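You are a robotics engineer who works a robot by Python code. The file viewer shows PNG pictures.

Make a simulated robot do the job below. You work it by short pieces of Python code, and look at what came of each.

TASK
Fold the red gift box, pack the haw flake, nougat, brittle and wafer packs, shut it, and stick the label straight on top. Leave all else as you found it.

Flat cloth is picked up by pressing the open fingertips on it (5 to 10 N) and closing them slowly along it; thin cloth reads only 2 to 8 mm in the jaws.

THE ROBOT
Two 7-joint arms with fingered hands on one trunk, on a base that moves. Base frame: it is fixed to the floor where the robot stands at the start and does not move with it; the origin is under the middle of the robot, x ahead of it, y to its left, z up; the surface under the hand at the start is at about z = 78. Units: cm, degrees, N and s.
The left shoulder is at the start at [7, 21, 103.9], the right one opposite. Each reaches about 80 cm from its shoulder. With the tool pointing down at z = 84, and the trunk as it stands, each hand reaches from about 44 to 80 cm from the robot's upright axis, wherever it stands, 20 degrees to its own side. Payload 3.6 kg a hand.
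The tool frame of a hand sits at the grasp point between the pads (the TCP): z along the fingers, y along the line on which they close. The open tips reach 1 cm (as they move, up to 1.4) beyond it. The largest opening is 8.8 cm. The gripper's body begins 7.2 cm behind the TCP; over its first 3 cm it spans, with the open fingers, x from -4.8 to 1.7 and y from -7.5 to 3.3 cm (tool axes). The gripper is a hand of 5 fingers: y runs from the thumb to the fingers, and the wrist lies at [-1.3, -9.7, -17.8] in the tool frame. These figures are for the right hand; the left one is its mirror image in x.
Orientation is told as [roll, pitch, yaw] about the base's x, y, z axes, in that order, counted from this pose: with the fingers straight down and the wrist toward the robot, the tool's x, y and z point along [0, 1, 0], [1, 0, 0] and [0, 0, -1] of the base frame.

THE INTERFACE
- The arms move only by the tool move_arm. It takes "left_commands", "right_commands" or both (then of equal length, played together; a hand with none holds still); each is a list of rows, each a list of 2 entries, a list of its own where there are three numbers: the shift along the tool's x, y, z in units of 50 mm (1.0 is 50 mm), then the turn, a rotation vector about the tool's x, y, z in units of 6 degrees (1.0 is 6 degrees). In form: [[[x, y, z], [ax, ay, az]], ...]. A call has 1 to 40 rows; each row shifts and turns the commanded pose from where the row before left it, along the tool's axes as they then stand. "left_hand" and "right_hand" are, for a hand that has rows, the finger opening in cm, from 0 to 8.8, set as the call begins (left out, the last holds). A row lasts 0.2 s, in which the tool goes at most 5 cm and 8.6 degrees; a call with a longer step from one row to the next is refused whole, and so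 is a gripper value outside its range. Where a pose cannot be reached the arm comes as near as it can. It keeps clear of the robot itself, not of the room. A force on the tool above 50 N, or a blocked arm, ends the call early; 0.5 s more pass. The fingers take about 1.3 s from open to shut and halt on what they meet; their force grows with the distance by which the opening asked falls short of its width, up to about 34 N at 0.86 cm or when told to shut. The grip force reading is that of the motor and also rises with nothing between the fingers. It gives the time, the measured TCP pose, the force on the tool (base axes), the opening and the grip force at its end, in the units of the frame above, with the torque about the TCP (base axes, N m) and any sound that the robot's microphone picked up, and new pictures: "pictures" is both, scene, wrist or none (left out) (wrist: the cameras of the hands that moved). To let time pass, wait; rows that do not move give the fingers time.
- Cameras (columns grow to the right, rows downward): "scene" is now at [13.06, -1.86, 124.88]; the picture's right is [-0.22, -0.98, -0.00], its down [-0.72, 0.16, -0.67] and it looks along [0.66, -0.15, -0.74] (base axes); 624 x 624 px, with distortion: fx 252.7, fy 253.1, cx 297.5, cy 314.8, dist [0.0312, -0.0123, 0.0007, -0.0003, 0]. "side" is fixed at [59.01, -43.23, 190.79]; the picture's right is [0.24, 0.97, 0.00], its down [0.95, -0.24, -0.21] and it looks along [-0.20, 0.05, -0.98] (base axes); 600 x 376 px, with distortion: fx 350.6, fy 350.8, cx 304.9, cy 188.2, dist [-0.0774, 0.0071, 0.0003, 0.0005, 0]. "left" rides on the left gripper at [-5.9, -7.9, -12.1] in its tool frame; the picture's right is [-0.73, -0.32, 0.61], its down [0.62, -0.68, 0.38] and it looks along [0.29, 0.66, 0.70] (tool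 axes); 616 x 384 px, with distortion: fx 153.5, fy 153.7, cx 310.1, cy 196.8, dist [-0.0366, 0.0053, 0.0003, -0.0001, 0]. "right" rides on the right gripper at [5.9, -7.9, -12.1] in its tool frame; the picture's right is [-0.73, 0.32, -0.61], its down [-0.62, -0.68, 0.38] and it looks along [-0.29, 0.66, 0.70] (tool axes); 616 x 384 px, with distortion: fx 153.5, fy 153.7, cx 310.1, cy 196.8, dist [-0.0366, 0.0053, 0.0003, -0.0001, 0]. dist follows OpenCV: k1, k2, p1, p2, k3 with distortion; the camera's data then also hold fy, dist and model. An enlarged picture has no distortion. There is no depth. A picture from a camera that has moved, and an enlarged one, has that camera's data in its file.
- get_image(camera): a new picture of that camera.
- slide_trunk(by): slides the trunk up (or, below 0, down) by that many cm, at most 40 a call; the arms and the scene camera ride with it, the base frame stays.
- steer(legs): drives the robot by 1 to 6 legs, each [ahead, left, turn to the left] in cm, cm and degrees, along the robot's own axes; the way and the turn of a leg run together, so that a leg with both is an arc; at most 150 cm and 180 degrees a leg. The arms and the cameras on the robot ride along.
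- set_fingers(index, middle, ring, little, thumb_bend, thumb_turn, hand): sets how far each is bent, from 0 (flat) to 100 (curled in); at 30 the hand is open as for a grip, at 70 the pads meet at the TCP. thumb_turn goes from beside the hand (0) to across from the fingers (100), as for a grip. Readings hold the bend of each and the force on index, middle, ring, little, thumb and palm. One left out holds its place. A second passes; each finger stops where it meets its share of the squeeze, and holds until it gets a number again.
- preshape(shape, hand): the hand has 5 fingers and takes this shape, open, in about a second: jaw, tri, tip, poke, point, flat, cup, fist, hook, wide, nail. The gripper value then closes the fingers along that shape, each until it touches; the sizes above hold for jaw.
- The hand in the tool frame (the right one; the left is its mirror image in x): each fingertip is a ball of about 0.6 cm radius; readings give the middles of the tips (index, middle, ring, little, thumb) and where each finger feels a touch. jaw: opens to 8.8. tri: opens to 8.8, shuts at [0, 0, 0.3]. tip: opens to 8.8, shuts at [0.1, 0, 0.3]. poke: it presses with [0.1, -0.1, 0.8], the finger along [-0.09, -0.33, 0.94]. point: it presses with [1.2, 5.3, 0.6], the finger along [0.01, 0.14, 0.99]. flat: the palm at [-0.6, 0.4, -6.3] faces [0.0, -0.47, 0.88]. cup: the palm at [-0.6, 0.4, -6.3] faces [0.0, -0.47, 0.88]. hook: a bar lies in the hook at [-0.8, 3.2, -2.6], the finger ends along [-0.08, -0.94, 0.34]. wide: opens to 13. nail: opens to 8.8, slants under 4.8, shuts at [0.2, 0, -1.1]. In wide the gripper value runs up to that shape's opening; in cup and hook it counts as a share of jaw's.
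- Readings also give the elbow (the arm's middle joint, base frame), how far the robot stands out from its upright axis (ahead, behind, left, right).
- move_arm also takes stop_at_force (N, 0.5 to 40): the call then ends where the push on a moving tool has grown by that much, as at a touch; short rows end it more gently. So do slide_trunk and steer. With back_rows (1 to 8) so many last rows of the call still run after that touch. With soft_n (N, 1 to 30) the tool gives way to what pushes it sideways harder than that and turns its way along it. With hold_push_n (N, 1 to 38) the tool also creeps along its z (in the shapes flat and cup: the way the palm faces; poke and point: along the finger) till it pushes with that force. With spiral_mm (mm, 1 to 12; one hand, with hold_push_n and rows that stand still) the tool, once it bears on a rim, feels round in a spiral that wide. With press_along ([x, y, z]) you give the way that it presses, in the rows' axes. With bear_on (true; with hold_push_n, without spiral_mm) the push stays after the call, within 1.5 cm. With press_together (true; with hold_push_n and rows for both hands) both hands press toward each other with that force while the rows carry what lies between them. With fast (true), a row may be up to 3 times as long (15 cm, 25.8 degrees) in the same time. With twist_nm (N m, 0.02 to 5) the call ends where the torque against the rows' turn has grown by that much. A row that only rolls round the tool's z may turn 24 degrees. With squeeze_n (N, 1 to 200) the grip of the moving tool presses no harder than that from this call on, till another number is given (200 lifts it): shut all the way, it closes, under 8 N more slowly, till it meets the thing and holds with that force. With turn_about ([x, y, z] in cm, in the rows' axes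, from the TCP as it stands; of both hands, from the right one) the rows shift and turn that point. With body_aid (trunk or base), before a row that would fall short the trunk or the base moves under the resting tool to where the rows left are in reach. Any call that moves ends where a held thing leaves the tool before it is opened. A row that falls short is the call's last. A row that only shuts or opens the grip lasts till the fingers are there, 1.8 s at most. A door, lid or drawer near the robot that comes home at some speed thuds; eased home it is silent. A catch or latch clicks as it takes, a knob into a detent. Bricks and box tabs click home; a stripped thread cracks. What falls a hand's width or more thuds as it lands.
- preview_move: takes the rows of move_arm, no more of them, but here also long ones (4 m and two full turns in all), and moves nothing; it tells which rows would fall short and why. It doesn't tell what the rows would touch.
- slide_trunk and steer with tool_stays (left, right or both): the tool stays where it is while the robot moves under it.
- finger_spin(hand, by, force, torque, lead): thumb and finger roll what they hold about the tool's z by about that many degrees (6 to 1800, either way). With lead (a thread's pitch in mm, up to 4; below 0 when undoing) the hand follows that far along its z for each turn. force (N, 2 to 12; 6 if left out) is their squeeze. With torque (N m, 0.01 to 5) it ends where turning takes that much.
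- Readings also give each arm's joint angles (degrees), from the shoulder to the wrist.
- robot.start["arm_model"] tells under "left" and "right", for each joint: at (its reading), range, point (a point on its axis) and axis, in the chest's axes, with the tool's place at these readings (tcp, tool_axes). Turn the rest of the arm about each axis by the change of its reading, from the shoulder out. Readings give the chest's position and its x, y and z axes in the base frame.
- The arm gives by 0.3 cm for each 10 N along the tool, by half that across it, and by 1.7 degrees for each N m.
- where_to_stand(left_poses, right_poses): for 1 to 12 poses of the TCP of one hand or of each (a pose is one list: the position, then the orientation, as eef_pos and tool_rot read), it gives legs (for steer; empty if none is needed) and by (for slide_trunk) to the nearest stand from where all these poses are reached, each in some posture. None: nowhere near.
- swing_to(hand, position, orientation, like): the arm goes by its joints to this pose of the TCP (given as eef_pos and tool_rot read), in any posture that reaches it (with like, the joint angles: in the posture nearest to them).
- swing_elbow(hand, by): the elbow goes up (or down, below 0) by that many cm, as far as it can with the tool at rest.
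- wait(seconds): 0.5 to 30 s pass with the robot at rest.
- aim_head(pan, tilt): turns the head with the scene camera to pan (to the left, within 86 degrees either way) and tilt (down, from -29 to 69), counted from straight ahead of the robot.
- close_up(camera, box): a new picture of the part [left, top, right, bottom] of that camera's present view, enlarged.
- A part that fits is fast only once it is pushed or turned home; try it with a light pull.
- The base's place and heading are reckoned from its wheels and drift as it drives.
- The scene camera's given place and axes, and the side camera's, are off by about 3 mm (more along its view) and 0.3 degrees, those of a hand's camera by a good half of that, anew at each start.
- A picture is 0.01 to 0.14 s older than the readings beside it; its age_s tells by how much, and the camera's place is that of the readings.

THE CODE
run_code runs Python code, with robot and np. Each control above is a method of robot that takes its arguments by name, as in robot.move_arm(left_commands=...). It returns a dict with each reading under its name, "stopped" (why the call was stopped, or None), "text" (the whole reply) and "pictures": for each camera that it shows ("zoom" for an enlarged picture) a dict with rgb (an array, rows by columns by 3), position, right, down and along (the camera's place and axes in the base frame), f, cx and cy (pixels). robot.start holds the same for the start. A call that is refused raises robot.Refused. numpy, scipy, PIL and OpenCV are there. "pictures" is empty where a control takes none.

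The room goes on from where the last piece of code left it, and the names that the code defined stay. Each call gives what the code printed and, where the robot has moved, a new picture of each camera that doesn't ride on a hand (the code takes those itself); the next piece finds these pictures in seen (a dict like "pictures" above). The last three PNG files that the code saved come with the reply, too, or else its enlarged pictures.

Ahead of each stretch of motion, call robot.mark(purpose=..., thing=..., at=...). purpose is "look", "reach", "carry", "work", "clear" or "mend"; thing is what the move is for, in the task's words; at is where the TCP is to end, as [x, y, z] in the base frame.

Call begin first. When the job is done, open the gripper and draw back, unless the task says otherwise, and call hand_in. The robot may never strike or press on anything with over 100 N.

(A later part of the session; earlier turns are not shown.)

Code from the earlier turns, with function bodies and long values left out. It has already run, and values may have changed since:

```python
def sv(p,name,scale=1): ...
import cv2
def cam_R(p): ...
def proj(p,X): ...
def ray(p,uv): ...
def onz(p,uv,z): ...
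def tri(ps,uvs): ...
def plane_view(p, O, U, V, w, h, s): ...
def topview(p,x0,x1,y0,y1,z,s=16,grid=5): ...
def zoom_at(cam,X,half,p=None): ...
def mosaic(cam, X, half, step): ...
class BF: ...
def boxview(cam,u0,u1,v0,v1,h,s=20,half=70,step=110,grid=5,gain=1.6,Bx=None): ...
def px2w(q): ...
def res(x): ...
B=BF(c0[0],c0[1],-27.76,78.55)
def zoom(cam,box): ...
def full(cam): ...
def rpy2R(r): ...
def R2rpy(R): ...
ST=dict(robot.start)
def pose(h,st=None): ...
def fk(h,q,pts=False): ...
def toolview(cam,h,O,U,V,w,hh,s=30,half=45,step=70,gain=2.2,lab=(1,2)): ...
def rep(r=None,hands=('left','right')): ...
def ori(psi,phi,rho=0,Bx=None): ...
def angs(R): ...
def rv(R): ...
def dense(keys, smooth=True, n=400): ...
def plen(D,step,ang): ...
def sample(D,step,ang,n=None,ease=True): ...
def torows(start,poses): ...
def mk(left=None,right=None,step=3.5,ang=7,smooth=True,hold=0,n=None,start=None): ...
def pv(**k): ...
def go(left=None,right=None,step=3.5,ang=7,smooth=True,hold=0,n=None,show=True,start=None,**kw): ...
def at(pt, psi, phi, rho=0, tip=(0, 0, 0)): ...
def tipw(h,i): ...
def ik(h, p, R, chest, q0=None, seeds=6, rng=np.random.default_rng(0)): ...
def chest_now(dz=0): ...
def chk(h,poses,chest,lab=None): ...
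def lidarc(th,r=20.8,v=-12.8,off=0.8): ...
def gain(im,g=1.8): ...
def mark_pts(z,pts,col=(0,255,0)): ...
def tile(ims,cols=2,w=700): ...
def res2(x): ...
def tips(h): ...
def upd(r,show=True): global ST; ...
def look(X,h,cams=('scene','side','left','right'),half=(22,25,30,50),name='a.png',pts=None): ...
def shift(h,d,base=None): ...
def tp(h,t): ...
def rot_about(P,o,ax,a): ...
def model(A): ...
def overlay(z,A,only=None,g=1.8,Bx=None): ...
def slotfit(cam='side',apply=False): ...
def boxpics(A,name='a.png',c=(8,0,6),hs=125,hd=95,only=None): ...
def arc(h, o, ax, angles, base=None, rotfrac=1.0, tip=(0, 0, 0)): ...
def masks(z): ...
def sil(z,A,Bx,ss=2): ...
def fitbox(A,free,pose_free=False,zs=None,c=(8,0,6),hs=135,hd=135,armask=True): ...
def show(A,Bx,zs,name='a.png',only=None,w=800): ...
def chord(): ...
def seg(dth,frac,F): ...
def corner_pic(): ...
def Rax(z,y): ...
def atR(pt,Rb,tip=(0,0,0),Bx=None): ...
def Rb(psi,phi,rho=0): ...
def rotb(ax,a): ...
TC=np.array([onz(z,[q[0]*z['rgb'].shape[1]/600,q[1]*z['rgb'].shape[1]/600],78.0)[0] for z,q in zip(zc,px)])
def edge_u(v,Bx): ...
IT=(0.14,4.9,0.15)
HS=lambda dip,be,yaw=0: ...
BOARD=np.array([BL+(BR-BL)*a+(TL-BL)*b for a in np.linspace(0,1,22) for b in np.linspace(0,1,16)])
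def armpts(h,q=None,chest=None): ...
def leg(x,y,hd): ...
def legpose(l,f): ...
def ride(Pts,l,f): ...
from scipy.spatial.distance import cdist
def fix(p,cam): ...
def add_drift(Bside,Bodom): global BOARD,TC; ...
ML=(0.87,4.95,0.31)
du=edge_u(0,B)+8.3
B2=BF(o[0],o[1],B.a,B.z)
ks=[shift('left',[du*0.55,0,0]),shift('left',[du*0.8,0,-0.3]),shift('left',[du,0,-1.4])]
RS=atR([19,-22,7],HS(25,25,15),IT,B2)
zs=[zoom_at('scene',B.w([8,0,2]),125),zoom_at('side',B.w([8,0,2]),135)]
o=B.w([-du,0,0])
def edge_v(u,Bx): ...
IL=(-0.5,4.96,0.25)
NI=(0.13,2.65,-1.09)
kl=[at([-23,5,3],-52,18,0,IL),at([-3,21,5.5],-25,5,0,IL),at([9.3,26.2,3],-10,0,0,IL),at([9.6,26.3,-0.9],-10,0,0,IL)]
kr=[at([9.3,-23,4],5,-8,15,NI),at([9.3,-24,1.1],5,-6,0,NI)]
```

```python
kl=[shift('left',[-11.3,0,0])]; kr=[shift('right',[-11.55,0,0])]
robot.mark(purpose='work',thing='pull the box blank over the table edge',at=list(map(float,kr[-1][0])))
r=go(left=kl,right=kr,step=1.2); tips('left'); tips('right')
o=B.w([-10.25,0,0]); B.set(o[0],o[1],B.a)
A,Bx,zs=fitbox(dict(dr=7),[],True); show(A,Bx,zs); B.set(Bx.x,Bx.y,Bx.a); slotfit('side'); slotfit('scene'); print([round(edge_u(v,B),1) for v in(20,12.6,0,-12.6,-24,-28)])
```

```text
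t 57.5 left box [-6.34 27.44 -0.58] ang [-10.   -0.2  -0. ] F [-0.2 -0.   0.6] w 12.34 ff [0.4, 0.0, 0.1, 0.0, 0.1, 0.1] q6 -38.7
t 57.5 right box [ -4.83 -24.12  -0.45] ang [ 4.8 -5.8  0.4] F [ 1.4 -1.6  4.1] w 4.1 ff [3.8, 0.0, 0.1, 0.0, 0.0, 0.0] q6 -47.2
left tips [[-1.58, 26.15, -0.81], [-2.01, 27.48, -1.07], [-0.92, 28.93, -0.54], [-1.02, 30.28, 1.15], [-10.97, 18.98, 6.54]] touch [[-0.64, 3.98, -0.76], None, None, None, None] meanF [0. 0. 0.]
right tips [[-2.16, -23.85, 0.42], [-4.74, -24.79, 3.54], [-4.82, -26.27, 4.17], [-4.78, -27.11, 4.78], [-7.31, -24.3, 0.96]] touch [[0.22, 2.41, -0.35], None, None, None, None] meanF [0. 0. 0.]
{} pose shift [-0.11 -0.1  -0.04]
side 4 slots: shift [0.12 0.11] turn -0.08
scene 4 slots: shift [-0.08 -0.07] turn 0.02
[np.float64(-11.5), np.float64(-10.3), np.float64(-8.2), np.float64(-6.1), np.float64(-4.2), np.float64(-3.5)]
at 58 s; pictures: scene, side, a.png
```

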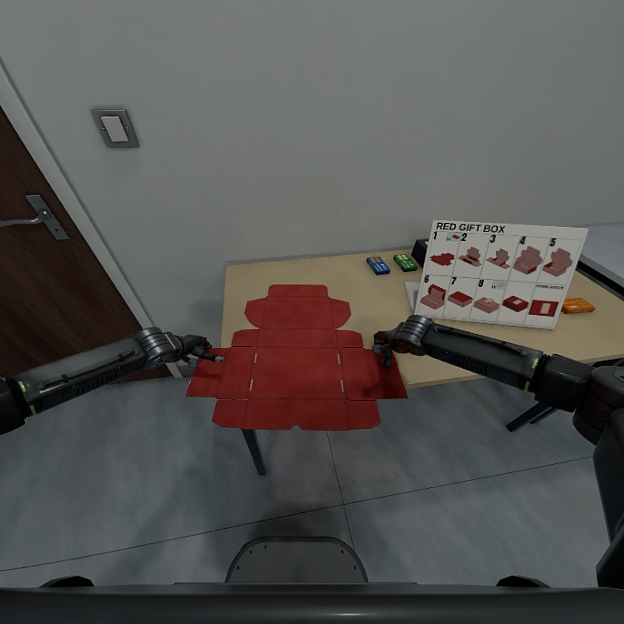

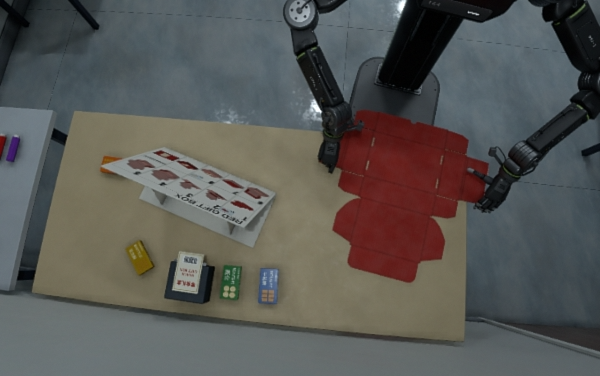

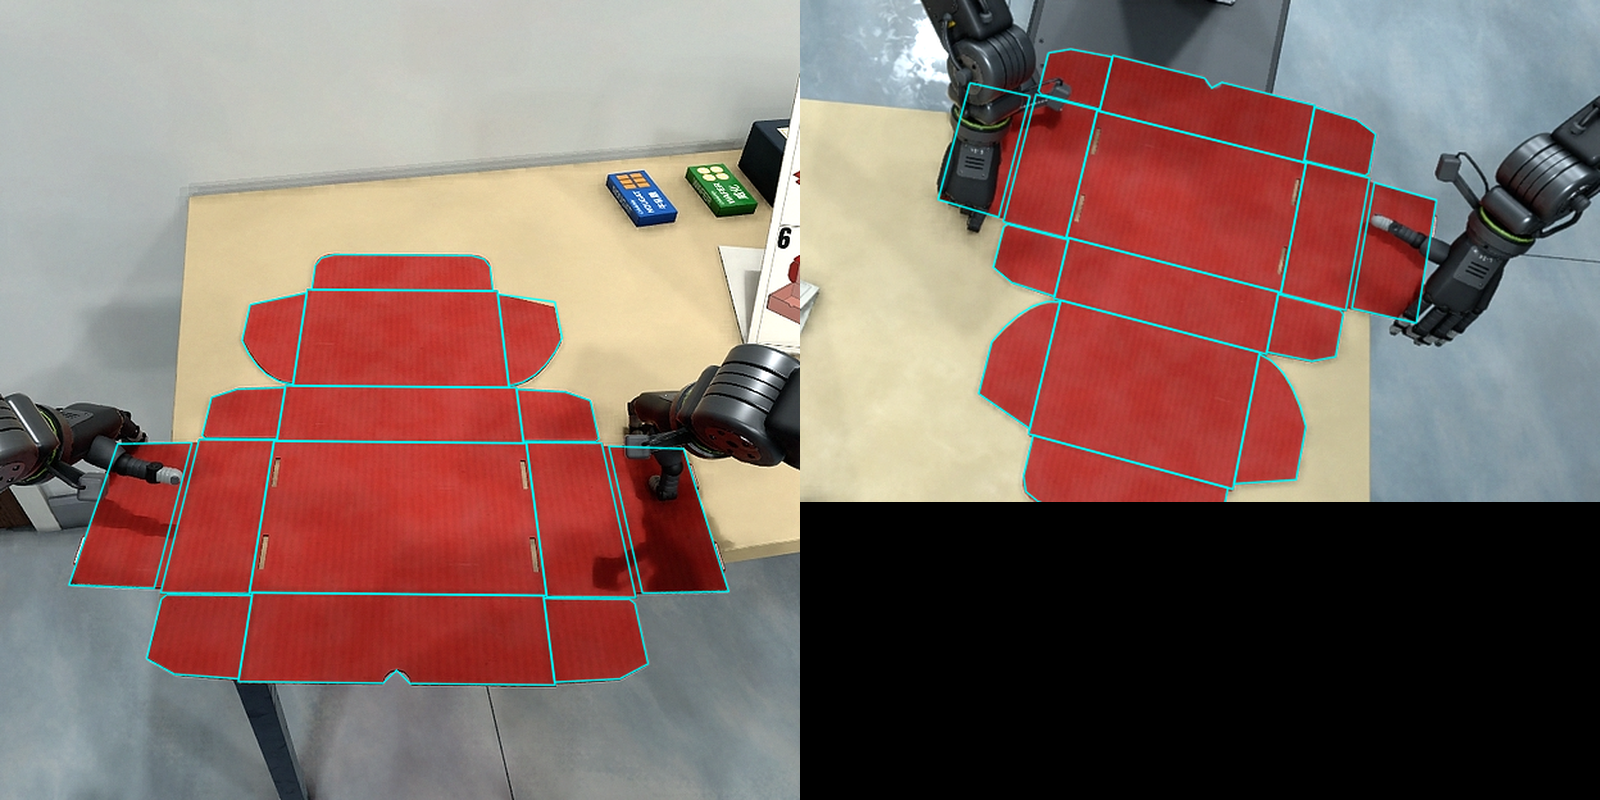

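```python
from scipy.optimize import brentq
def chain(base,tip,L,outv,k=0.75):
    base=np.array(base,float);tip=np.array(tip,float);d=tip-base;D=np.linalg.norm(d);e1=d/D
    e2=np.array(outv,float);e2=e2-e1*(e2@e1);e2/=np.linalg.norm(e2)
    def pts(a):
        an=np.cumsum([0,-a,-k*a]);return np.cumsum(np.array(L)[:,None]*np.c_[np.cos(an),np.sin(an)],0)
    if D>=sum(L)-1e-3: return [base]+[base+d*c/sum(L) for c in np.cumsum(L)]
    a=brentq(lambda a:np.linalg.norm(pts(a)[-1])-D,0,2.2) if np.linalg.norm(pts(2.2)[-1])<D else 2.2
    P=pts(a);t=-np.arctan2(P[-1,1],P[-1,0]);P=P@np.array([[np.cos(t),np.sin(t)],[-np.sin(t),np.cos(t)]])
    return [base]+[base+p[0]*e1+p[1]*e2 for p in P]
def hand(h,tipsl=None):
    T=np.array(tipsl if tipsl is not None else ST[h+'_fingertips'],float).copy()
    if h=='left' and tipsl is None: T[:,0]*=-1
    S=[];N=[]
    def cap(a,b,r0,r1,n,nm):
        for t in np.linspace(0,1,n): S.append(np.r_[np.array(a)+(np.array(b)-np.array(a))*t,r0+(r1-r0)*t]);N.append(nm)
    for i,(m,sc,nm) in enumerate([((0.9,2.9,-6.0),1,'index'),((-0.9,3.1,-6.1),1.02,'middle'),((-2.5,2.9,-6.3),1,'ring'),((-3.9,2.4,-7.0),0.9,'little')]):
        J=chain(m,T[i],np.array([3.7,1.9,1.15])*sc,[0,1,0.6]); cap(J[0],J[1],.9,.82,5,nm+'1');cap(J[1],J[2],.82,.78,3,nm+'2');cap(J[2],J[3],.78,.72,3,nm+'3')
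    J=chain((-0.3,-2.2,-7.3),T[4],[2.95,3.1,1.9],[0.2,-1,0.2] if T[4][0]<3 else [0.5,-1,-.3],k=2.0); cap(J[0],J[1],1.7,1.35,3,'thumb1');cap(J[1],J[2],1.05,.9,4,'thumb2');cap(J[2],J[3],.85,.74,3,'thumb3')
    for x in(0.3,-1.4,-3.3): cap((x,-4,-10.6),(x,1.9,-6.7),1.6,1.4,6,'palm')
    ax=np.array([0,.6055,.7958]);e=np.array([0,.7958,-.6055]);W=np.array([-1.3,-9.7,-17.8])
    for l in(5.0,7.0):
        for a in np.linspace(0,2*np.pi,12,endpoint=False): S.append(np.r_[W+ax*l+3.0*(np.cos(a)*np.array([1,0,0])+np.sin(a)*e),1.2]);N.append('ring0')
    S.append(np.r_[W,5.9]);N.append('wrist'); cap((6.1,-8.3,-12.6),(6.4,-9.1,-13.4),1.6,1.6,2,'cam'); cap((2,-7,-13.3),(5.5,-8.5,-13),.7,.7,4,'cam')
    S=np.array(S)
    if h=='left': S[:,0]*=-1
    return S,N
def polydist(X,P):
    n=np.sum([np.cross(P[i]-P[0],P[i+1]-P[0]) for i in range(1,len(P)-1)],0);n/=np.linalg.norm(n)
    e1=(P[1]-P[0])/np.linalg.norm(P[1]-P[0]);e2=np.cross(n,e1);Q=(P-P[0])@np.c_[e1,e2];Y=(X-P[0])@np.c_[e1,e2];hh=(X-P[0])@n
    Q2=np.roll(Q,-1,0);E=Q2-Q;t=np.clip(((Y[:,None]-Q)*E).sum(-1)/(E*E).sum(-1),0,1);d=np.linalg.norm(Y[:,None]-(Q+t[...,None]*E),axis=-1).min(1)
    cr=((Q[:,1]>Y[:,None,1])!=(Q2[:,1]>Y[:,None,1]))&(Y[:,None,0]<Q[:,0]+(Y[:,None,1]-Q[:,1])*E[:,0]/np.where(np.abs(E[:,1])<1e-9,1e-9,E[:,1]))
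    d[cr.sum(1)%2==1]=0; return np.hypot(d,hh)
def spheres(h,ps,tipsl=None):
    S,N=hand(h,tipsl); return B.b(S[:,:3]@ps[1].T+ps[0]),S[:,3],N
def clear(h,ps,M,tipsl=None,lim=1.0,other=None,lab=''):
    X,r,N=spheres(h,ps,tipsl); out={}
    def add(k,d):
        for i in np.where(d<lim)[0]:
            kk=(N[i],k); out[kk]=min(out.get(kk,9),d[i])
    for k,P in M.items(): add(k,polydist(X,P)-r-0.1)
    Tq=B.b(TC[[0,1,3,2]]); add('table',np.minimum(polydist(X,Tq),polydist(X,Tq-[0,0,2.5]))-r)
    add('board',cdist(X,B.b(BOARD)).min(1)-r-1)
    if other is not None: add('otherhand',(cdist(X,other[0])-other[1]).min(1)-r)
    print(lab,', '.join('%s-%s %.1f'%(a,b,d) for (a,b),d in sorted(out.items(),key=lambda t:t[1])[:9]))
def tilted(M,a):
    e0=np.array([edge_u(0,B),0,-.2]); ax=np.array([edge_u(-10,B)-e0[0],-10,0]); ax/=np.linalg.norm(ax)
    return {k:rot_about(P,e0,ax,a) for k,P in M.items()}
NAIL88=[[0.14,4.9,0.15],[-0.68,-0.28,-3.5],[-2.07,-0.61,-4.25],[-3.11,-0.83,-4.67],[-0.05,-5.05,0.11]]
NAIL40=[[0.13,2.65,-1.09],[-0.65,-0.37,-3.98],[-2.12,-0.64,-4.59],[-2.95,-0.73,-5.2],[0.09,-2.67,-1.17]]
Mt=tilted(model(dict(back=-3,lid=-2,dr=6,front=-8)),14); print(Mt['dr'][3:6])
for dip,be,yw in((25,25,15),(25,10,15),(20,0,10),(30,0,10)):
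  for u in(20.5,22):
    clear('right',atR([u,-14.3,3.6],HS(dip,be,yw),IT),Mt,NAIL88,lab='%s u%s'%((dip,be,yw),u))
```

```text
[[ 17.87 -15.99   5.55]
 [ 19.59 -17.19   5.89]
 [ 21.65 -18.24   6.28]]
(25, 25, 15) u20.5 index1-dr -0.7, little2-ebr -0.6, little3-ebr -0.6, middle1-dr -0.2, middle2-dr -0.2, index2-dr -0.1, ring2-ebr -0.0, ring3-ebr -0.0, middle3-dr 0.5
(25, 25, 15) u22 index1-dr -0.8, middle2-dr -0.7, middle3-dr -0.4, middle1-dr -0.3, index2-dr 0.1, little3-ebr 0.4, little2-ebr 0.5, ring2-dr 0.5, ring1-dr 0.6
(25, 10, 15) u20.5 ring3-ebr -0.8, index1-dr -0.7, ring2-ebr -0.3, little3-ebr -0.3, index2-dr -0.3, middle3-ebr -0.1, middle2-ebr 0.1, palm-ebr 0.1, little2-ebr 0.2
(25, 10, 15) u22 index1-dr -0.7, middle2-dr -0.1, middle3-dr -0.1, index2-dr -0.0, thumb3-back -0.0, thumb3-ebr 0.2, ring3-ebr 0.2, middle1-dr 0.2, little3-ebr 0.2
(20, 0, 10) u20.5 thumb2-ebr -0.9, thumb3-ebr -0.9, thumb1-ebr -0.5, ring0-ir -0.4, middle3-ebr -0.3, index1-dr -0.3, thumb3-back -0.3, index2-dr -0.0, palm-ebr 0.3
(20, 0, 10) u22 thumb2-ebr -1.0, thumb1-ebr -0.8, thumb3-ebr -0.8, index1-dr -0.3, thumb3-back -0.0, index2-dr 0.2, ring0-ir 0.2, wrist-ir 0.2, palm-ebr 0.9
(30, 0, 10) u20.5 thumb3-ebr -0.8, index1-dr -0.8, thumb2-ebr -0.6, index2-dr -0.5, middle3-ebr -0.5, ring3-ebr -0.3, thumb3-back -0.3, middle2-ebr 0.2, ring2-ebr 0.2
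(30, 0, 10) u22 thumb2-ebr -0.9, thumb3-ebr -0.8, index1-dr -0.8, index2-dr -0.3, thumb1-ebr -0.0, thumb3-back -0.0, middle1-dr 0.4, middle2-dr 0.5, middle3-dr 0.5
at 58 s; pictures: none, as the robot has not moved
```

```python
from scipy.optimize import differential_evolution
S88,N88=hand('right',NAIL88); isidx=np.array([n in('index2','index3') for n in N88])
Tq=B.b(TC[[0,1,3,2]])
def mind(Rbx,pt,M,S=S88,tip=IT,skip=isidx,keys=('dr','ebr','back','lid','orr','ir','floor','tuck')):
    X=(S[:,:3]-tip)@Rbx.T+pt; r=S[:,3]; dm=9; di=9
    for k in keys:
        k='or' if k=='orr' else k
        d=polydist(X,M[k])-r-0.1; dm=min(dm,d[~skip].min()); di=min(di,d[skip].min())
    return min(dm,(X[:,2]+0.23-r).min()),di
def pn(P): 
    n=np.sum([np.cross(P[i]-P[0],P[i+1]-P[0]) for i in range(1,len(P)-1)],0); return n/np.linalg.norm(n)
for tl in(14,17):
  Mt=tilted(model(dict(back=-3,lid=-2,dr=6,front=-8)),tl); n=pn(Mt['dr']); n*=np.sign(n[2])
  for u in(21,23):
    v=-14.8 if u==21 else -15.8
    z0=Mt['dr'][0][2]-(n[0]*(u-Mt['dr'][0][0])+n[1]*(v-Mt['dr'][0][1]))/n[2]
    def f(x):
        a,b=mind(HS(*x[:3]),np.array([u,v,z0-x[3]]),Mt); return -min(a,b+0.3)+0.01*max(0,5-x[2])
    s=differential_evolution(f,[(-5,40),(-10,70),(0,40),(1.0,3.5)],seed=1,maxiter=14,popsize=9,polish=False)
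    print(tl,u,'z0 %.1f'%z0,s.x.round(1),'clear %.2f'%-s.fun, 'ik',ik('right',*atR([u,v,z0-s.x[3]],HS(*s.x[:3]),IT),chest_now(),ST['right_joint angles'],2)[1:])
```

```text
14 21 z0 6.0 [15.1 26.6  0.5  3.5] clear 0.91 ik (np.float64(0.719419763231444), np.float64(9.268796275110656))
14 23 z0 6.3 [14.8 22.4  1.8  3.5] clear 1.14 ik (np.float64(1.58413704585787), np.float64(9.207486806238999))
17 21 z0 7.4 [12.8 22.8  0.2  3.4] clear 1.01 ik (np.float64(0.2520921202344952), np.float64(9.612921908412067))
17 23 z0 7.9 [ 3.8 21.5  1.8  3.4] clear 1.17 ik (np.float64(1.3107649276727185), np.float64(9.212351570957551))
at 58 s; pictures: none, as the robot has not moved
```

```python
def flap_pt(M,s,v,off):
    # point at distance s up the lid, at side position v (on the flap), off behind it
    L=M['lid']; e=(L[1]-L[0])/np.linalg.norm(L[1]-L[0]); n=pn(M['dr']); n*=np.sign(n@pn(L)); w=np.cross(e,n); w*=-np.sign(w[1])
    return L[0]+e*s+w*(abs(v)-11.6)-n*off
LFT=[[0.5,4.96,0.25],[-0.83,4.37,0.46],[-2.41,5.08,-0.06],[-3.71,4.78,-1.61],[9.14,-3.11,-7.11]]
LHOLD=at([0,-1,0.65],-85,20,0,(0.83,4.37,0.46))
for th,be,yw,dip in((17,22,8,12),(35,15,8,15),(60,5,8,18),(90,0,5,20),(115,-5,5,20),(130,-5,5,20)):
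    M=model(dict(back=th,lid=5,dr=18)); pt=flap_pt(M,5.6,-14.6,0.95); ps=atR(pt,HS(dip,be,yw),IT)
    clear('right',ps,M,NAIL88,lab='%d %s ik %s'%(th,pt.round(1),np.round(ik('right',*ps,chest_now(),ST['right_joint angles'],2)[1:],1)),other=spheres('left',LHOLD,LFT)[:2],lim=0.7)
    if th>100: clear('left',LHOLD,M,LFT,lim=2,lab='   left')
Mt=tilted(model(dict(back=-3,lid=-2,dr=6,front=-8)),15)
for v in(-21,-18,-16,-14.6):
    ps=atR([20.7,v,3.3],HS(13,24,8),IT); clear('right',ps,Mt,NAIL88,lab='in %s'%v,lim=1)
pv(right=[atR([20.7,-21,3.3],HS(13,24,8),IT),ps])
```

```text
17 [ 20.4 -14.7   4.3] ik [ 0. 36.] index1-dr -0.0, index2-dr -0.0, index3-dr 0.1, middle1-dr 0.2, middle2-dr 0.2
35 [ 18.5 -14.7   7.9] ik [ 0.  47.3] index1-dr -0.2, index2-dr -0.1, index3-dr 0.1, middle1-dr 0.2, middle2-dr 0.2
60 [ 14.2 -14.7  11.5] ik [ 0.  58.6] index1-dr -0.4, index2-dr -0.0, index3-dr 0.1, middle1-dr 0.3, middle2-dr 0.3
90 [  7.6 -14.7  13. ] ik [ 0.  43.5] middle1-dr -0.0, middle2-dr 0.1, index3-dr 0.1, index1-dr 0.2, index2-dr 0.5
115 [  2.1 -14.7  11.6] ik [ 0. 35.] middle1-dr -0.5, middle2-dr -0.2, index3-dr 0.1, index2-dr 0.7
   left wrist-dl -3.8, ring0-dl -1.0, ring0-lid -0.5, middle3-floor -0.2, middle3-table 0.2, index3-floor 0.2, index3-table 0.6, ring3-floor 0.6, palm-lid 0.6
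130 [ -0.7 -14.7   9.7] ik [ 0.  32.8] middle1-dr -0.6, middle2-dr -0.6, index3-dr 0.1, ring1-dr 0.5, ring2-dr 0.5
   left wrist-dl -4.0, palm-lid -1.6, ring0-lid -1.1, ring0-dl -1.0, little1-lid -0.8, palm-dl -0.8, little1-back -0.4, little2-back -0.2, middle3-floor -0.2
in -21 
in -18 
in -16 little3-ebr 0.3, ring3-ebr 0.4, ring2-ebr 0.4, little2-ebr 0.7, middle3-ebr 0.9, middle2-ebr 0.9
in -14.6 ring3-ebr -0.2, ring2-ebr 0.0, little3-ebr 0.1, middle3-ebr 0.5, little2-ebr 0.6, middle2-ebr 0.8, index1-dr 0.8, middle2-dr 0.9, middle3-dr 1.0
every row is in reach
right fingertips at the last pose, as now bent (base frame): [[43.9, -25.3, 82.5], [40.0, -26.1, 83.6], [38.8, -26.4, 82.6], [38.0, -26.8, 82.0], [40.0, -22.4, 84.6]]
at 58 s; pictures: scene, side
```

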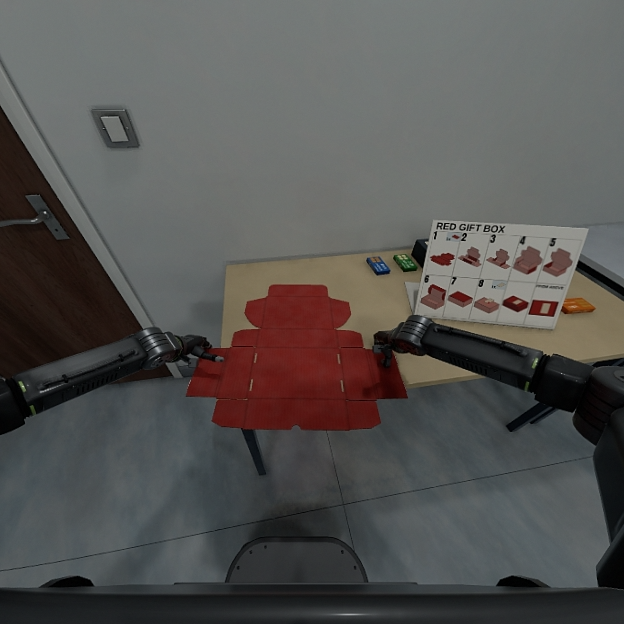

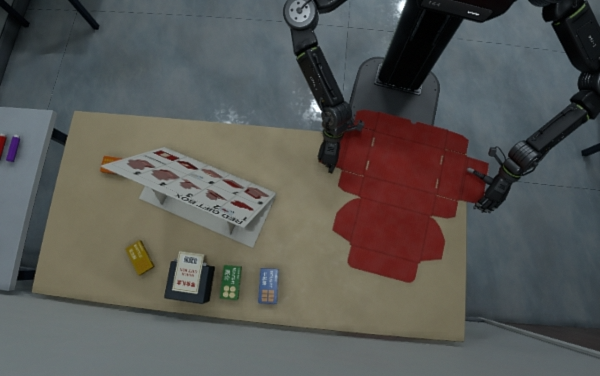

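```python
LM=(0.83,4.37,0.46)
LHOLD=at([-1,-0.5,0.65],-42,15,0,LM)
for th in(115,130): clear('left',LHOLD,model(dict(back=th,lid=8,dr=18)),LFT,lim=2,lab='left hold %d'%th)
kl=[shift('left',[0.6,0,3.5]),at([-8,10,4],-35,10,0,LM),at([-13.4,2.4,1.6],-45,15,0,LM)]
RS=atR([21.2,-22.5,3.4],HS(13,24,8),IT)
kr=[shift('right',[0.8,0,2.5]),atR([17,-24,5.5],Rb(0,-15,40),IT),RS]
D=dense([pose('right')]+kr); 
for ps in sample(D,3.5,7)[1::3]: clear('right',ps,model({}),NAIL88,lab='r',lim=0.6)
pv(left=kl,right=kr)
robot.mark(purpose='reach',thing='red gift box: overhanging front wall (left), under the lid (right)',at=list(map(float,RS[0])))
r=go(left=kl,right=kr,right_hand=8.8)
kl=[at([-13.3,2.4,-1.45],-45,15,0,LM)]
robot.mark(purpose='work',thing='tip the lid off the table',at=list(map(float,kl[0][0])))
r=go(left=kl,step=0.5,hold=3); tips('left'); tips('right')
def showM(M,zs,name='a.png',w=800,pts=None):
    ims=[]
    for z in zs:
        im=gain(z['rgb']).copy()
        for k,P in M.items():
            P=np.vstack([P,P[:1]]); W=B.w(np.vstack([np.linspace(P[i],P[i+1],4) for i in range(len(P)-1)]))
            if ((W-z['position'])@z['along']).min()>1: cv2.polylines(im,[np.round(proj(z,W)*16).astype(np.int32)],False,(0,255,255),1,cv2.LINE_AA,4)
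        ims.append(im)
    tile(ims,w=w).save(name)
showM(tilted(model(dict(back=-3,lid=-2,dr=6,front=-8)),15),[zoom_at('scene',B.w([8,0,2]),125),zoom_at('right',B.w([18,-14,4]),170)])
```

```text
left hold 115 middle3-floor -0.2, middle3-table 0.2, index3-floor 0.2, index3-table 0.5, ring3-floor 0.5, ring3-table 0.8, middle2-floor 0.9, index2-floor 1.2, middle2-table 1.3
left hold 130 wrist-tuck -0.8, middle3-floor -0.2, wrist-lid 0.1, middle3-table 0.2, index3-floor 0.2, wrist-dl 0.5, index3-table 0.5, ring3-floor 0.5, ring3-table 0.8
r 
r 
r 
r 
r 
every row is in reach
left fingertips at the last pose, as now bent (base frame): [[23.3, 5.0, 80.1], [24.4, 6.0, 79.6], [26.0, 5.8, 80.3], [27.2, 6.8, 81.9], [12.4, 12.0, 85.1]]
right fingertips at the last pose, as now bent (base frame): [[40.6, -32.5, 82.7], [36.6, -33.3, 83.8], [35.5, -33.5, 82.8], [34.7, -33.9, 82.2], [36.7, -29.6, 84.8]]
t 61.2 left box [-17.1    4.82   0.76] ang [-45.1  14.9  -0.3] F [0.2 0.5 0. ] w 12.34 ff [0.0, 0.1, 0.0, 0.0, 0.0, 0.0] q6 -43.4
t 61.2 right box [ 16.81 -22.1    5.24] ang [ -7.9 -24.4  76.7] F [-0.  -0.6  0. ] w 8.68 ff [0.1, 0.1, 0.1, 0.0, 0.1, 0.1] q6 -56.7
t 63.2 left box [-17.01   4.92  -2.01] ang [-45.   15.4   0.1] F [-0.5  0.7  3.5] w 12.34 ff [0.0, 3.4, 0.0, 0.0, 0.1, 0.0] q6 -40.0
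left tips [[-13.93, 1.22, -0.91], [-13.42, 2.46, -1.18], [-11.85, 3.17, -0.6], [-11.48, 4.65, 0.94], [-26.93, 1.9, 4.0]] touch [None, [1.09, 4.36, 1.09], None, None, None] meanF [-0.75  0.63  3.58]
right tips [[21.13, -22.49, 3.17], [15.99, -26.06, 5.66], [15.09, -26.87, 4.6], [14.63, -27.6, 4.03], [12.16, -21.38, 7.34]] touch None meanF [-0.31  0.44 -0.03]
at 63 s; pictures: scene, side, a.png
```

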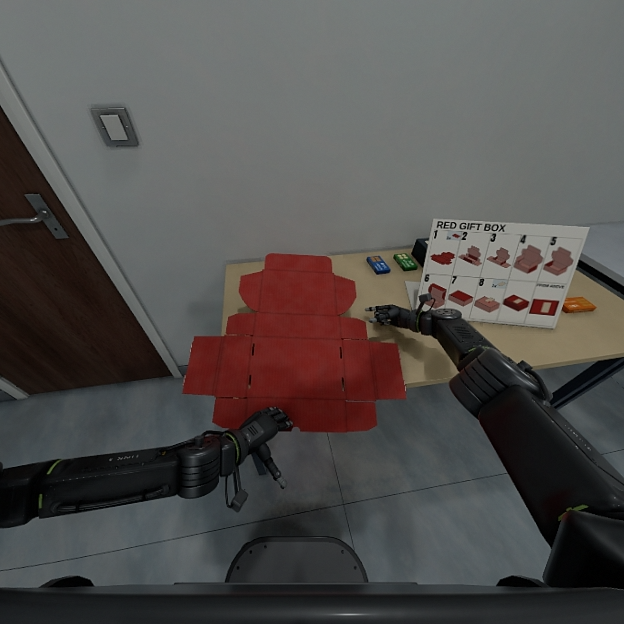

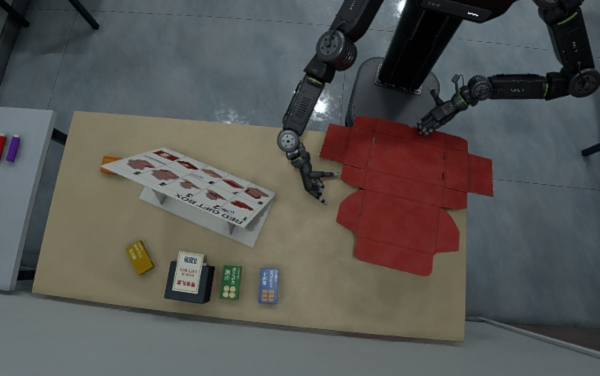

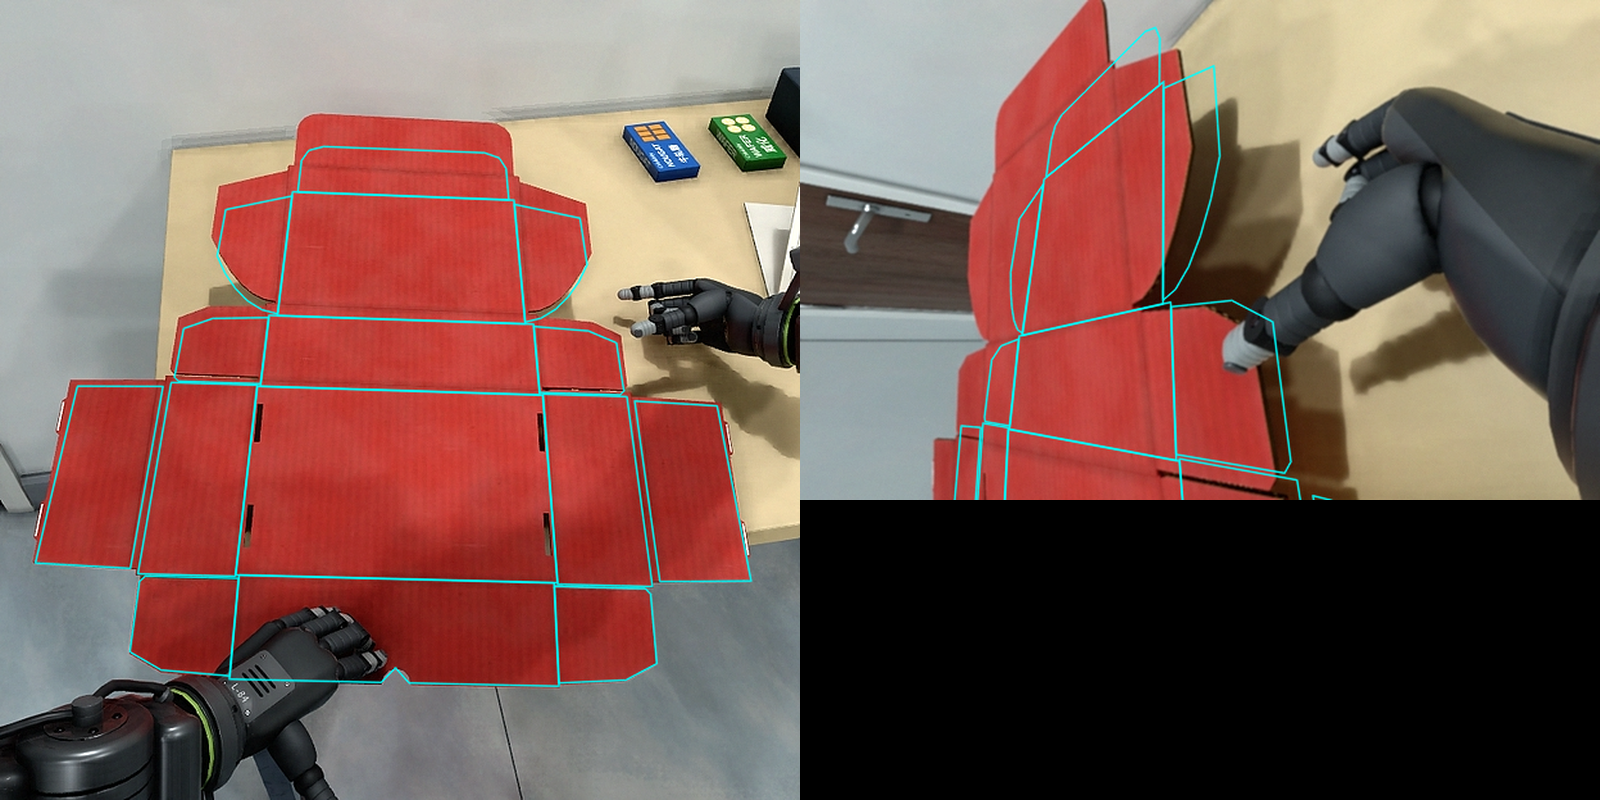

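```python
_model=model
def model(A):
    M=_model({k:v for k,v in A.items() if k!='tilt'})
    return tilted(M,A['tilt']) if A.get('tilt') else M
A,Bx,zs=fitbox(dict(tilt=18,dr=7),['tilt','back','lid','dr'],False)
Mt=model(A)
e0=np.array([edge_u(0,B),0,-.2]); ax=np.array([edge_u(-10,B)-e0[0],-10,0]); ax/=np.linalg.norm(ax)
for dz_,be in((2.4,27),(2.0,30),(1.7,30)):
    pt=flap_pt(Mt,6.2,-15.2,dz_); ps=atR(pt,HS(13,be,8),IT); clear('right',ps,Mt,NAIL88,lab='%s %s'%(pt,be),lim=1.2)
```

```text
{'tilt': 20.5, 'back': -4.5, 'lid': 1.1, 'dr': -3.0} pose shift 
[ 21.03 -15.16   6.08] 27 index1-dr -0.2, middle1-dr -0.1, middle2-dr -0.1, index2-dr 0.2, little3-ebr 0.6, little2-ebr 0.6, middle3-dr 0.7, ring2-ebr 0.9, ring3-ebr 0.9
[ 20.92 -15.2    6.46] 30 index1-dr -0.3, middle1-dr -0.2, middle2-dr -0.2, index2-dr -0.2, little2-ebr 0.7, little3-ebr 0.7, index3-dr 0.8, middle3-dr 1.0, ring1-dr 1.0
[ 20.83 -15.23   6.75] 30 index1-dr -0.5, index2-dr -0.5, middle1-dr -0.1, middle2-dr -0.1, index3-dr 0.5, little2-ebr 0.8, little3-ebr 0.8, ring1-dr 1.0, ring2-dr 1.0
at 63 s; pictures: 316_zoom.png, 318_zoom.png
```

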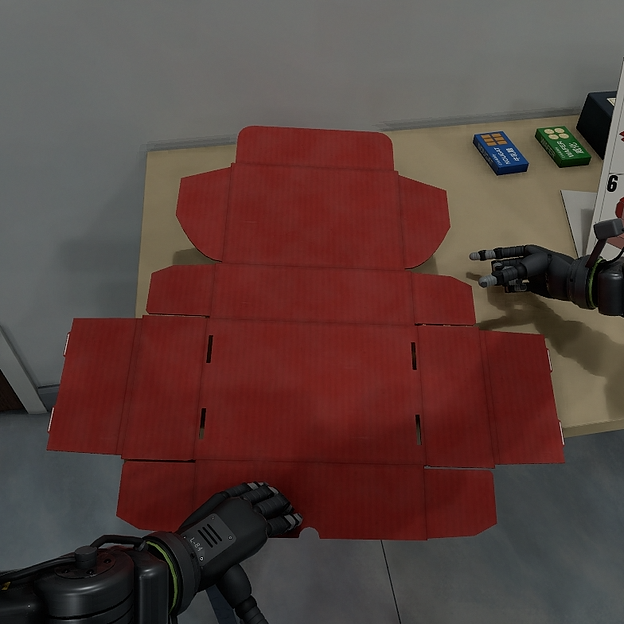

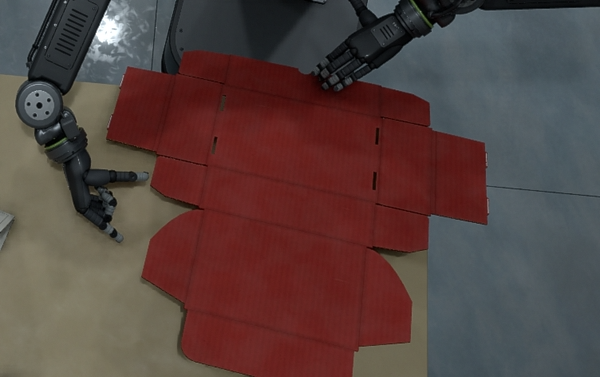

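```python
RI=atR([20.9,-15.2,5.8],HS(10,27,8),IT); clear('right',RI,Mt,NAIL88,lim=1)
robot.mark(purpose='reach',thing='finger under the lid flap',at=list(map(float,RI[0])))
r=go(right=[atR([21.0,-20.5,5.6],HS(11,27,8),IT),RI],step=2); tips('right')
kr=arc('right',e0,ax,[-2,-4,-4.5,-4.5])
kl=[shift('left',[0,0,1.5]),at([-8,1,3.4],-43,15,0,LM),at([-1.5,-0.5,3.7],-42,15,0,LM)]
robot.mark(purpose='reach',thing='hold the box floor',at=list(map(float,LHOLD[0])))
r=go(left=kl,right=kr,step=1.5); tips('left'); tips('right')
A,Bx,zs=fitbox(dict(tilt=12,dr=3),['tilt','back','dr'],True); show(A,Bx,zs)
```

```text
little3-ebr 0.2, middle1-dr 0.3, middle2-dr 0.3, index1-dr 0.3, little2-ebr 0.4, index2-dr 0.5, ring2-ebr 0.6, ring3-ebr 0.6, middle3-dr 0.7
t 65.6 right box [ 16.42 -14.77   7.82] ang [ -7.9 -27.1  79.6] F [-0.7  0.1 -0.2] w 8.68 ff [0.0, 0.0, 0.0, 0.0, 0.0, 0.1] q6 -38.4
right tips [[20.69, -15.14, 5.55], [15.57, -18.72, 8.06], [14.61, -19.46, 6.99], [14.11, -20.15, 6.41], [11.92, -14.05, 10.13]] touch None meanF [0. 0. 0.]
t 69.2 left box [-5.18  1.77  2.81] ang [-42.3  14.6   0.1] F [-0.1  0.4 -0.2] w 12.34 ff [0.1, 0.0, 0.0, 0.0, 0.0, 0.0] q6 -41.7
t 69.2 right box [ 16.87 -14.66   6.14] ang [ -9.1 -31.   78.2] F [ 0.2 -0.9 -0.2] w 8.1 ff [0.4, 0.1, 0.1, 0.0, 0.1, 0.0] q6 -41.2
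left tips [[-1.92, -1.79, 3.84], [-1.53, -0.41, 3.33], [0.06, 0.26, 4.15], [0.38, 1.73, 5.7], [-14.89, -1.77, 8.89]] touch None meanF [0. 0. 0.]
right tips [[20.97, -15.09, 3.58], [16.01, -18.6, 6.48], [14.97, -19.34, 5.5], [14.42, -20.03, 4.95], [12.67, -13.9, 8.66]] touch [[0.8, 3.99, -2.33], None, None, None, None] meanF [0. 0. 0.]
{'tilt': -0.2, 'back': 5.2, 'dr': 11.1} pose shift [ 0.2  -0.56  0.89]
at 70 s; pictures: scene, side, a.png
```

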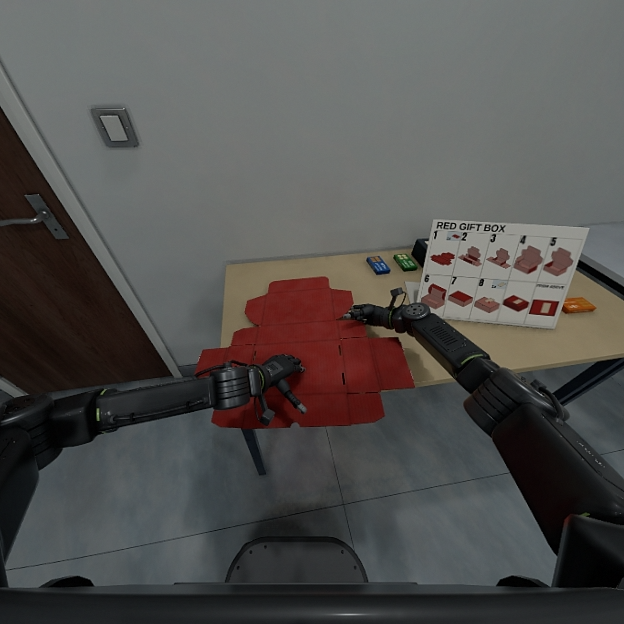

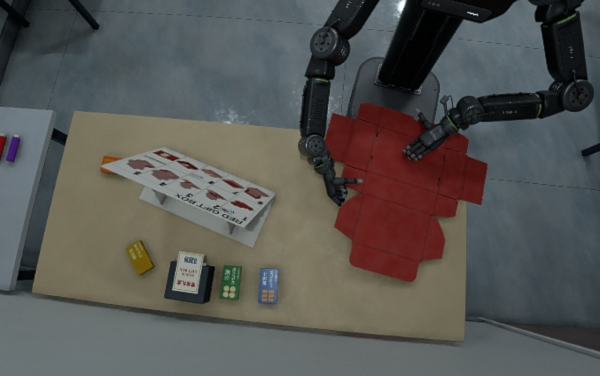

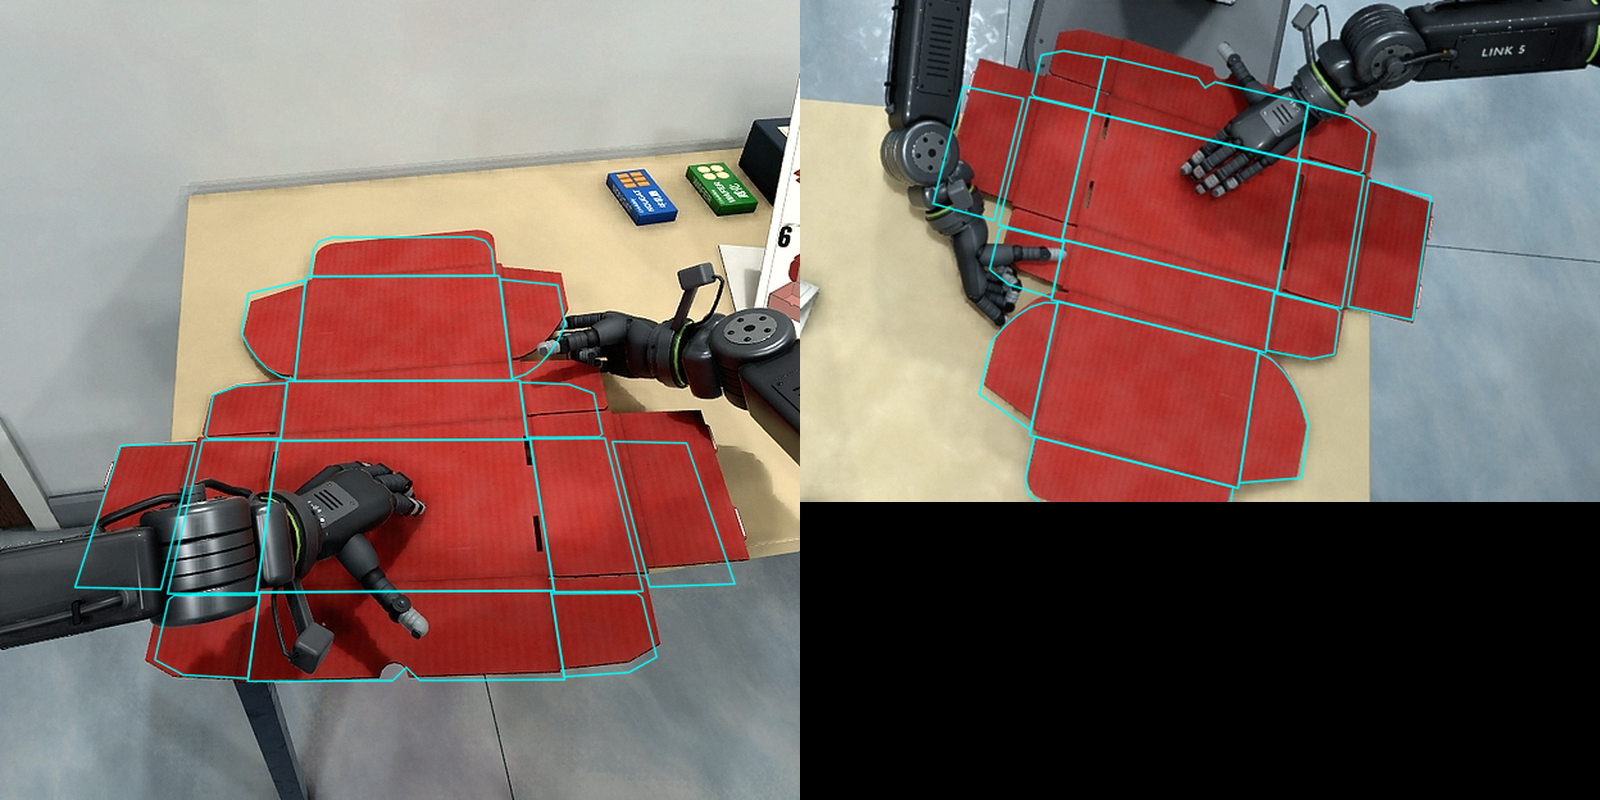

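```python
def down(h): return list(map(float,pose(h)[1].T@[0,0,-1]))
robot.mark(purpose='work',thing='hold the box floor down',at=list(map(float,LHOLD[0])))
r=go(left=[shift('left',[0.3,0,-1.3])],step=0.35,hold=7,hold_push_n=22,bear_on=True,press_along=down('left')); tips('left'); tips('right'); rep()
A,Bx,zs=fitbox(dict(back=15,dr=8),['back','lid','dr'],True); show(A,Bx,zs); B.set(Bx.x,Bx.y,Bx.a); slotfit('side'); slotfit('scene')
```

```text
t 72.4 left box [-4.91  1.76 -0.34] ang [-42.5  16.6   0.4] F [-4.9  4.2 20.3] w 12.34 ff [0.0, 20.5, 0.0, 0.1, 0.0, 0.0] q6 -36.0
left tips [[-1.7, -1.78, 0.86], [-1.06, -0.69, 0.75], [0.29, 0.26, 1.18], [0.57, 1.77, 2.72], [-14.8, -1.64, 5.52]] touch [None, [0.65, 4.66, 0.92], None, None, None] meanF [-3.66  3.06 16.51]
right tips [[20.44, -14.92, 4.15], [15.97, -18.65, 6.61], [14.94, -19.39, 5.63], [14.39, -20.08, 5.08], [12.63, -13.95, 8.79]] touch [[0.67, 3.53, -1.72], None, None, None, None] meanF [-0.01  0.03 -2.99]
t 72.4 left box [-4.91  1.76 -0.34] ang [-42.5  16.6   0.4] F [-4.9  4.2 20.3] w 12.34 ff [0.0, 20.5, 0.0, 0.1, 0.0, 0.0] q6 -36.0
t 72.4 right box [ 16.83 -14.7    6.27] ang [ -9.  -31.   78.2] F [ 0.6 -0.7 -1.7] w 7.65 ff [2.7, 0.0, 0.0, 0.0, 0.0, 0.1] q6 -41.6
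{'back': 14.1, 'lid': 3.4, 'dr': 13.7} pose shift [-0.13  0.2   0.23]
side 2 slots: shift [0.08 0.13] turn -0.14
scene 3 slots: shift [-0.1  -0.07] turn 0.23
at 77 s; pictures: scene, side, a.png
```

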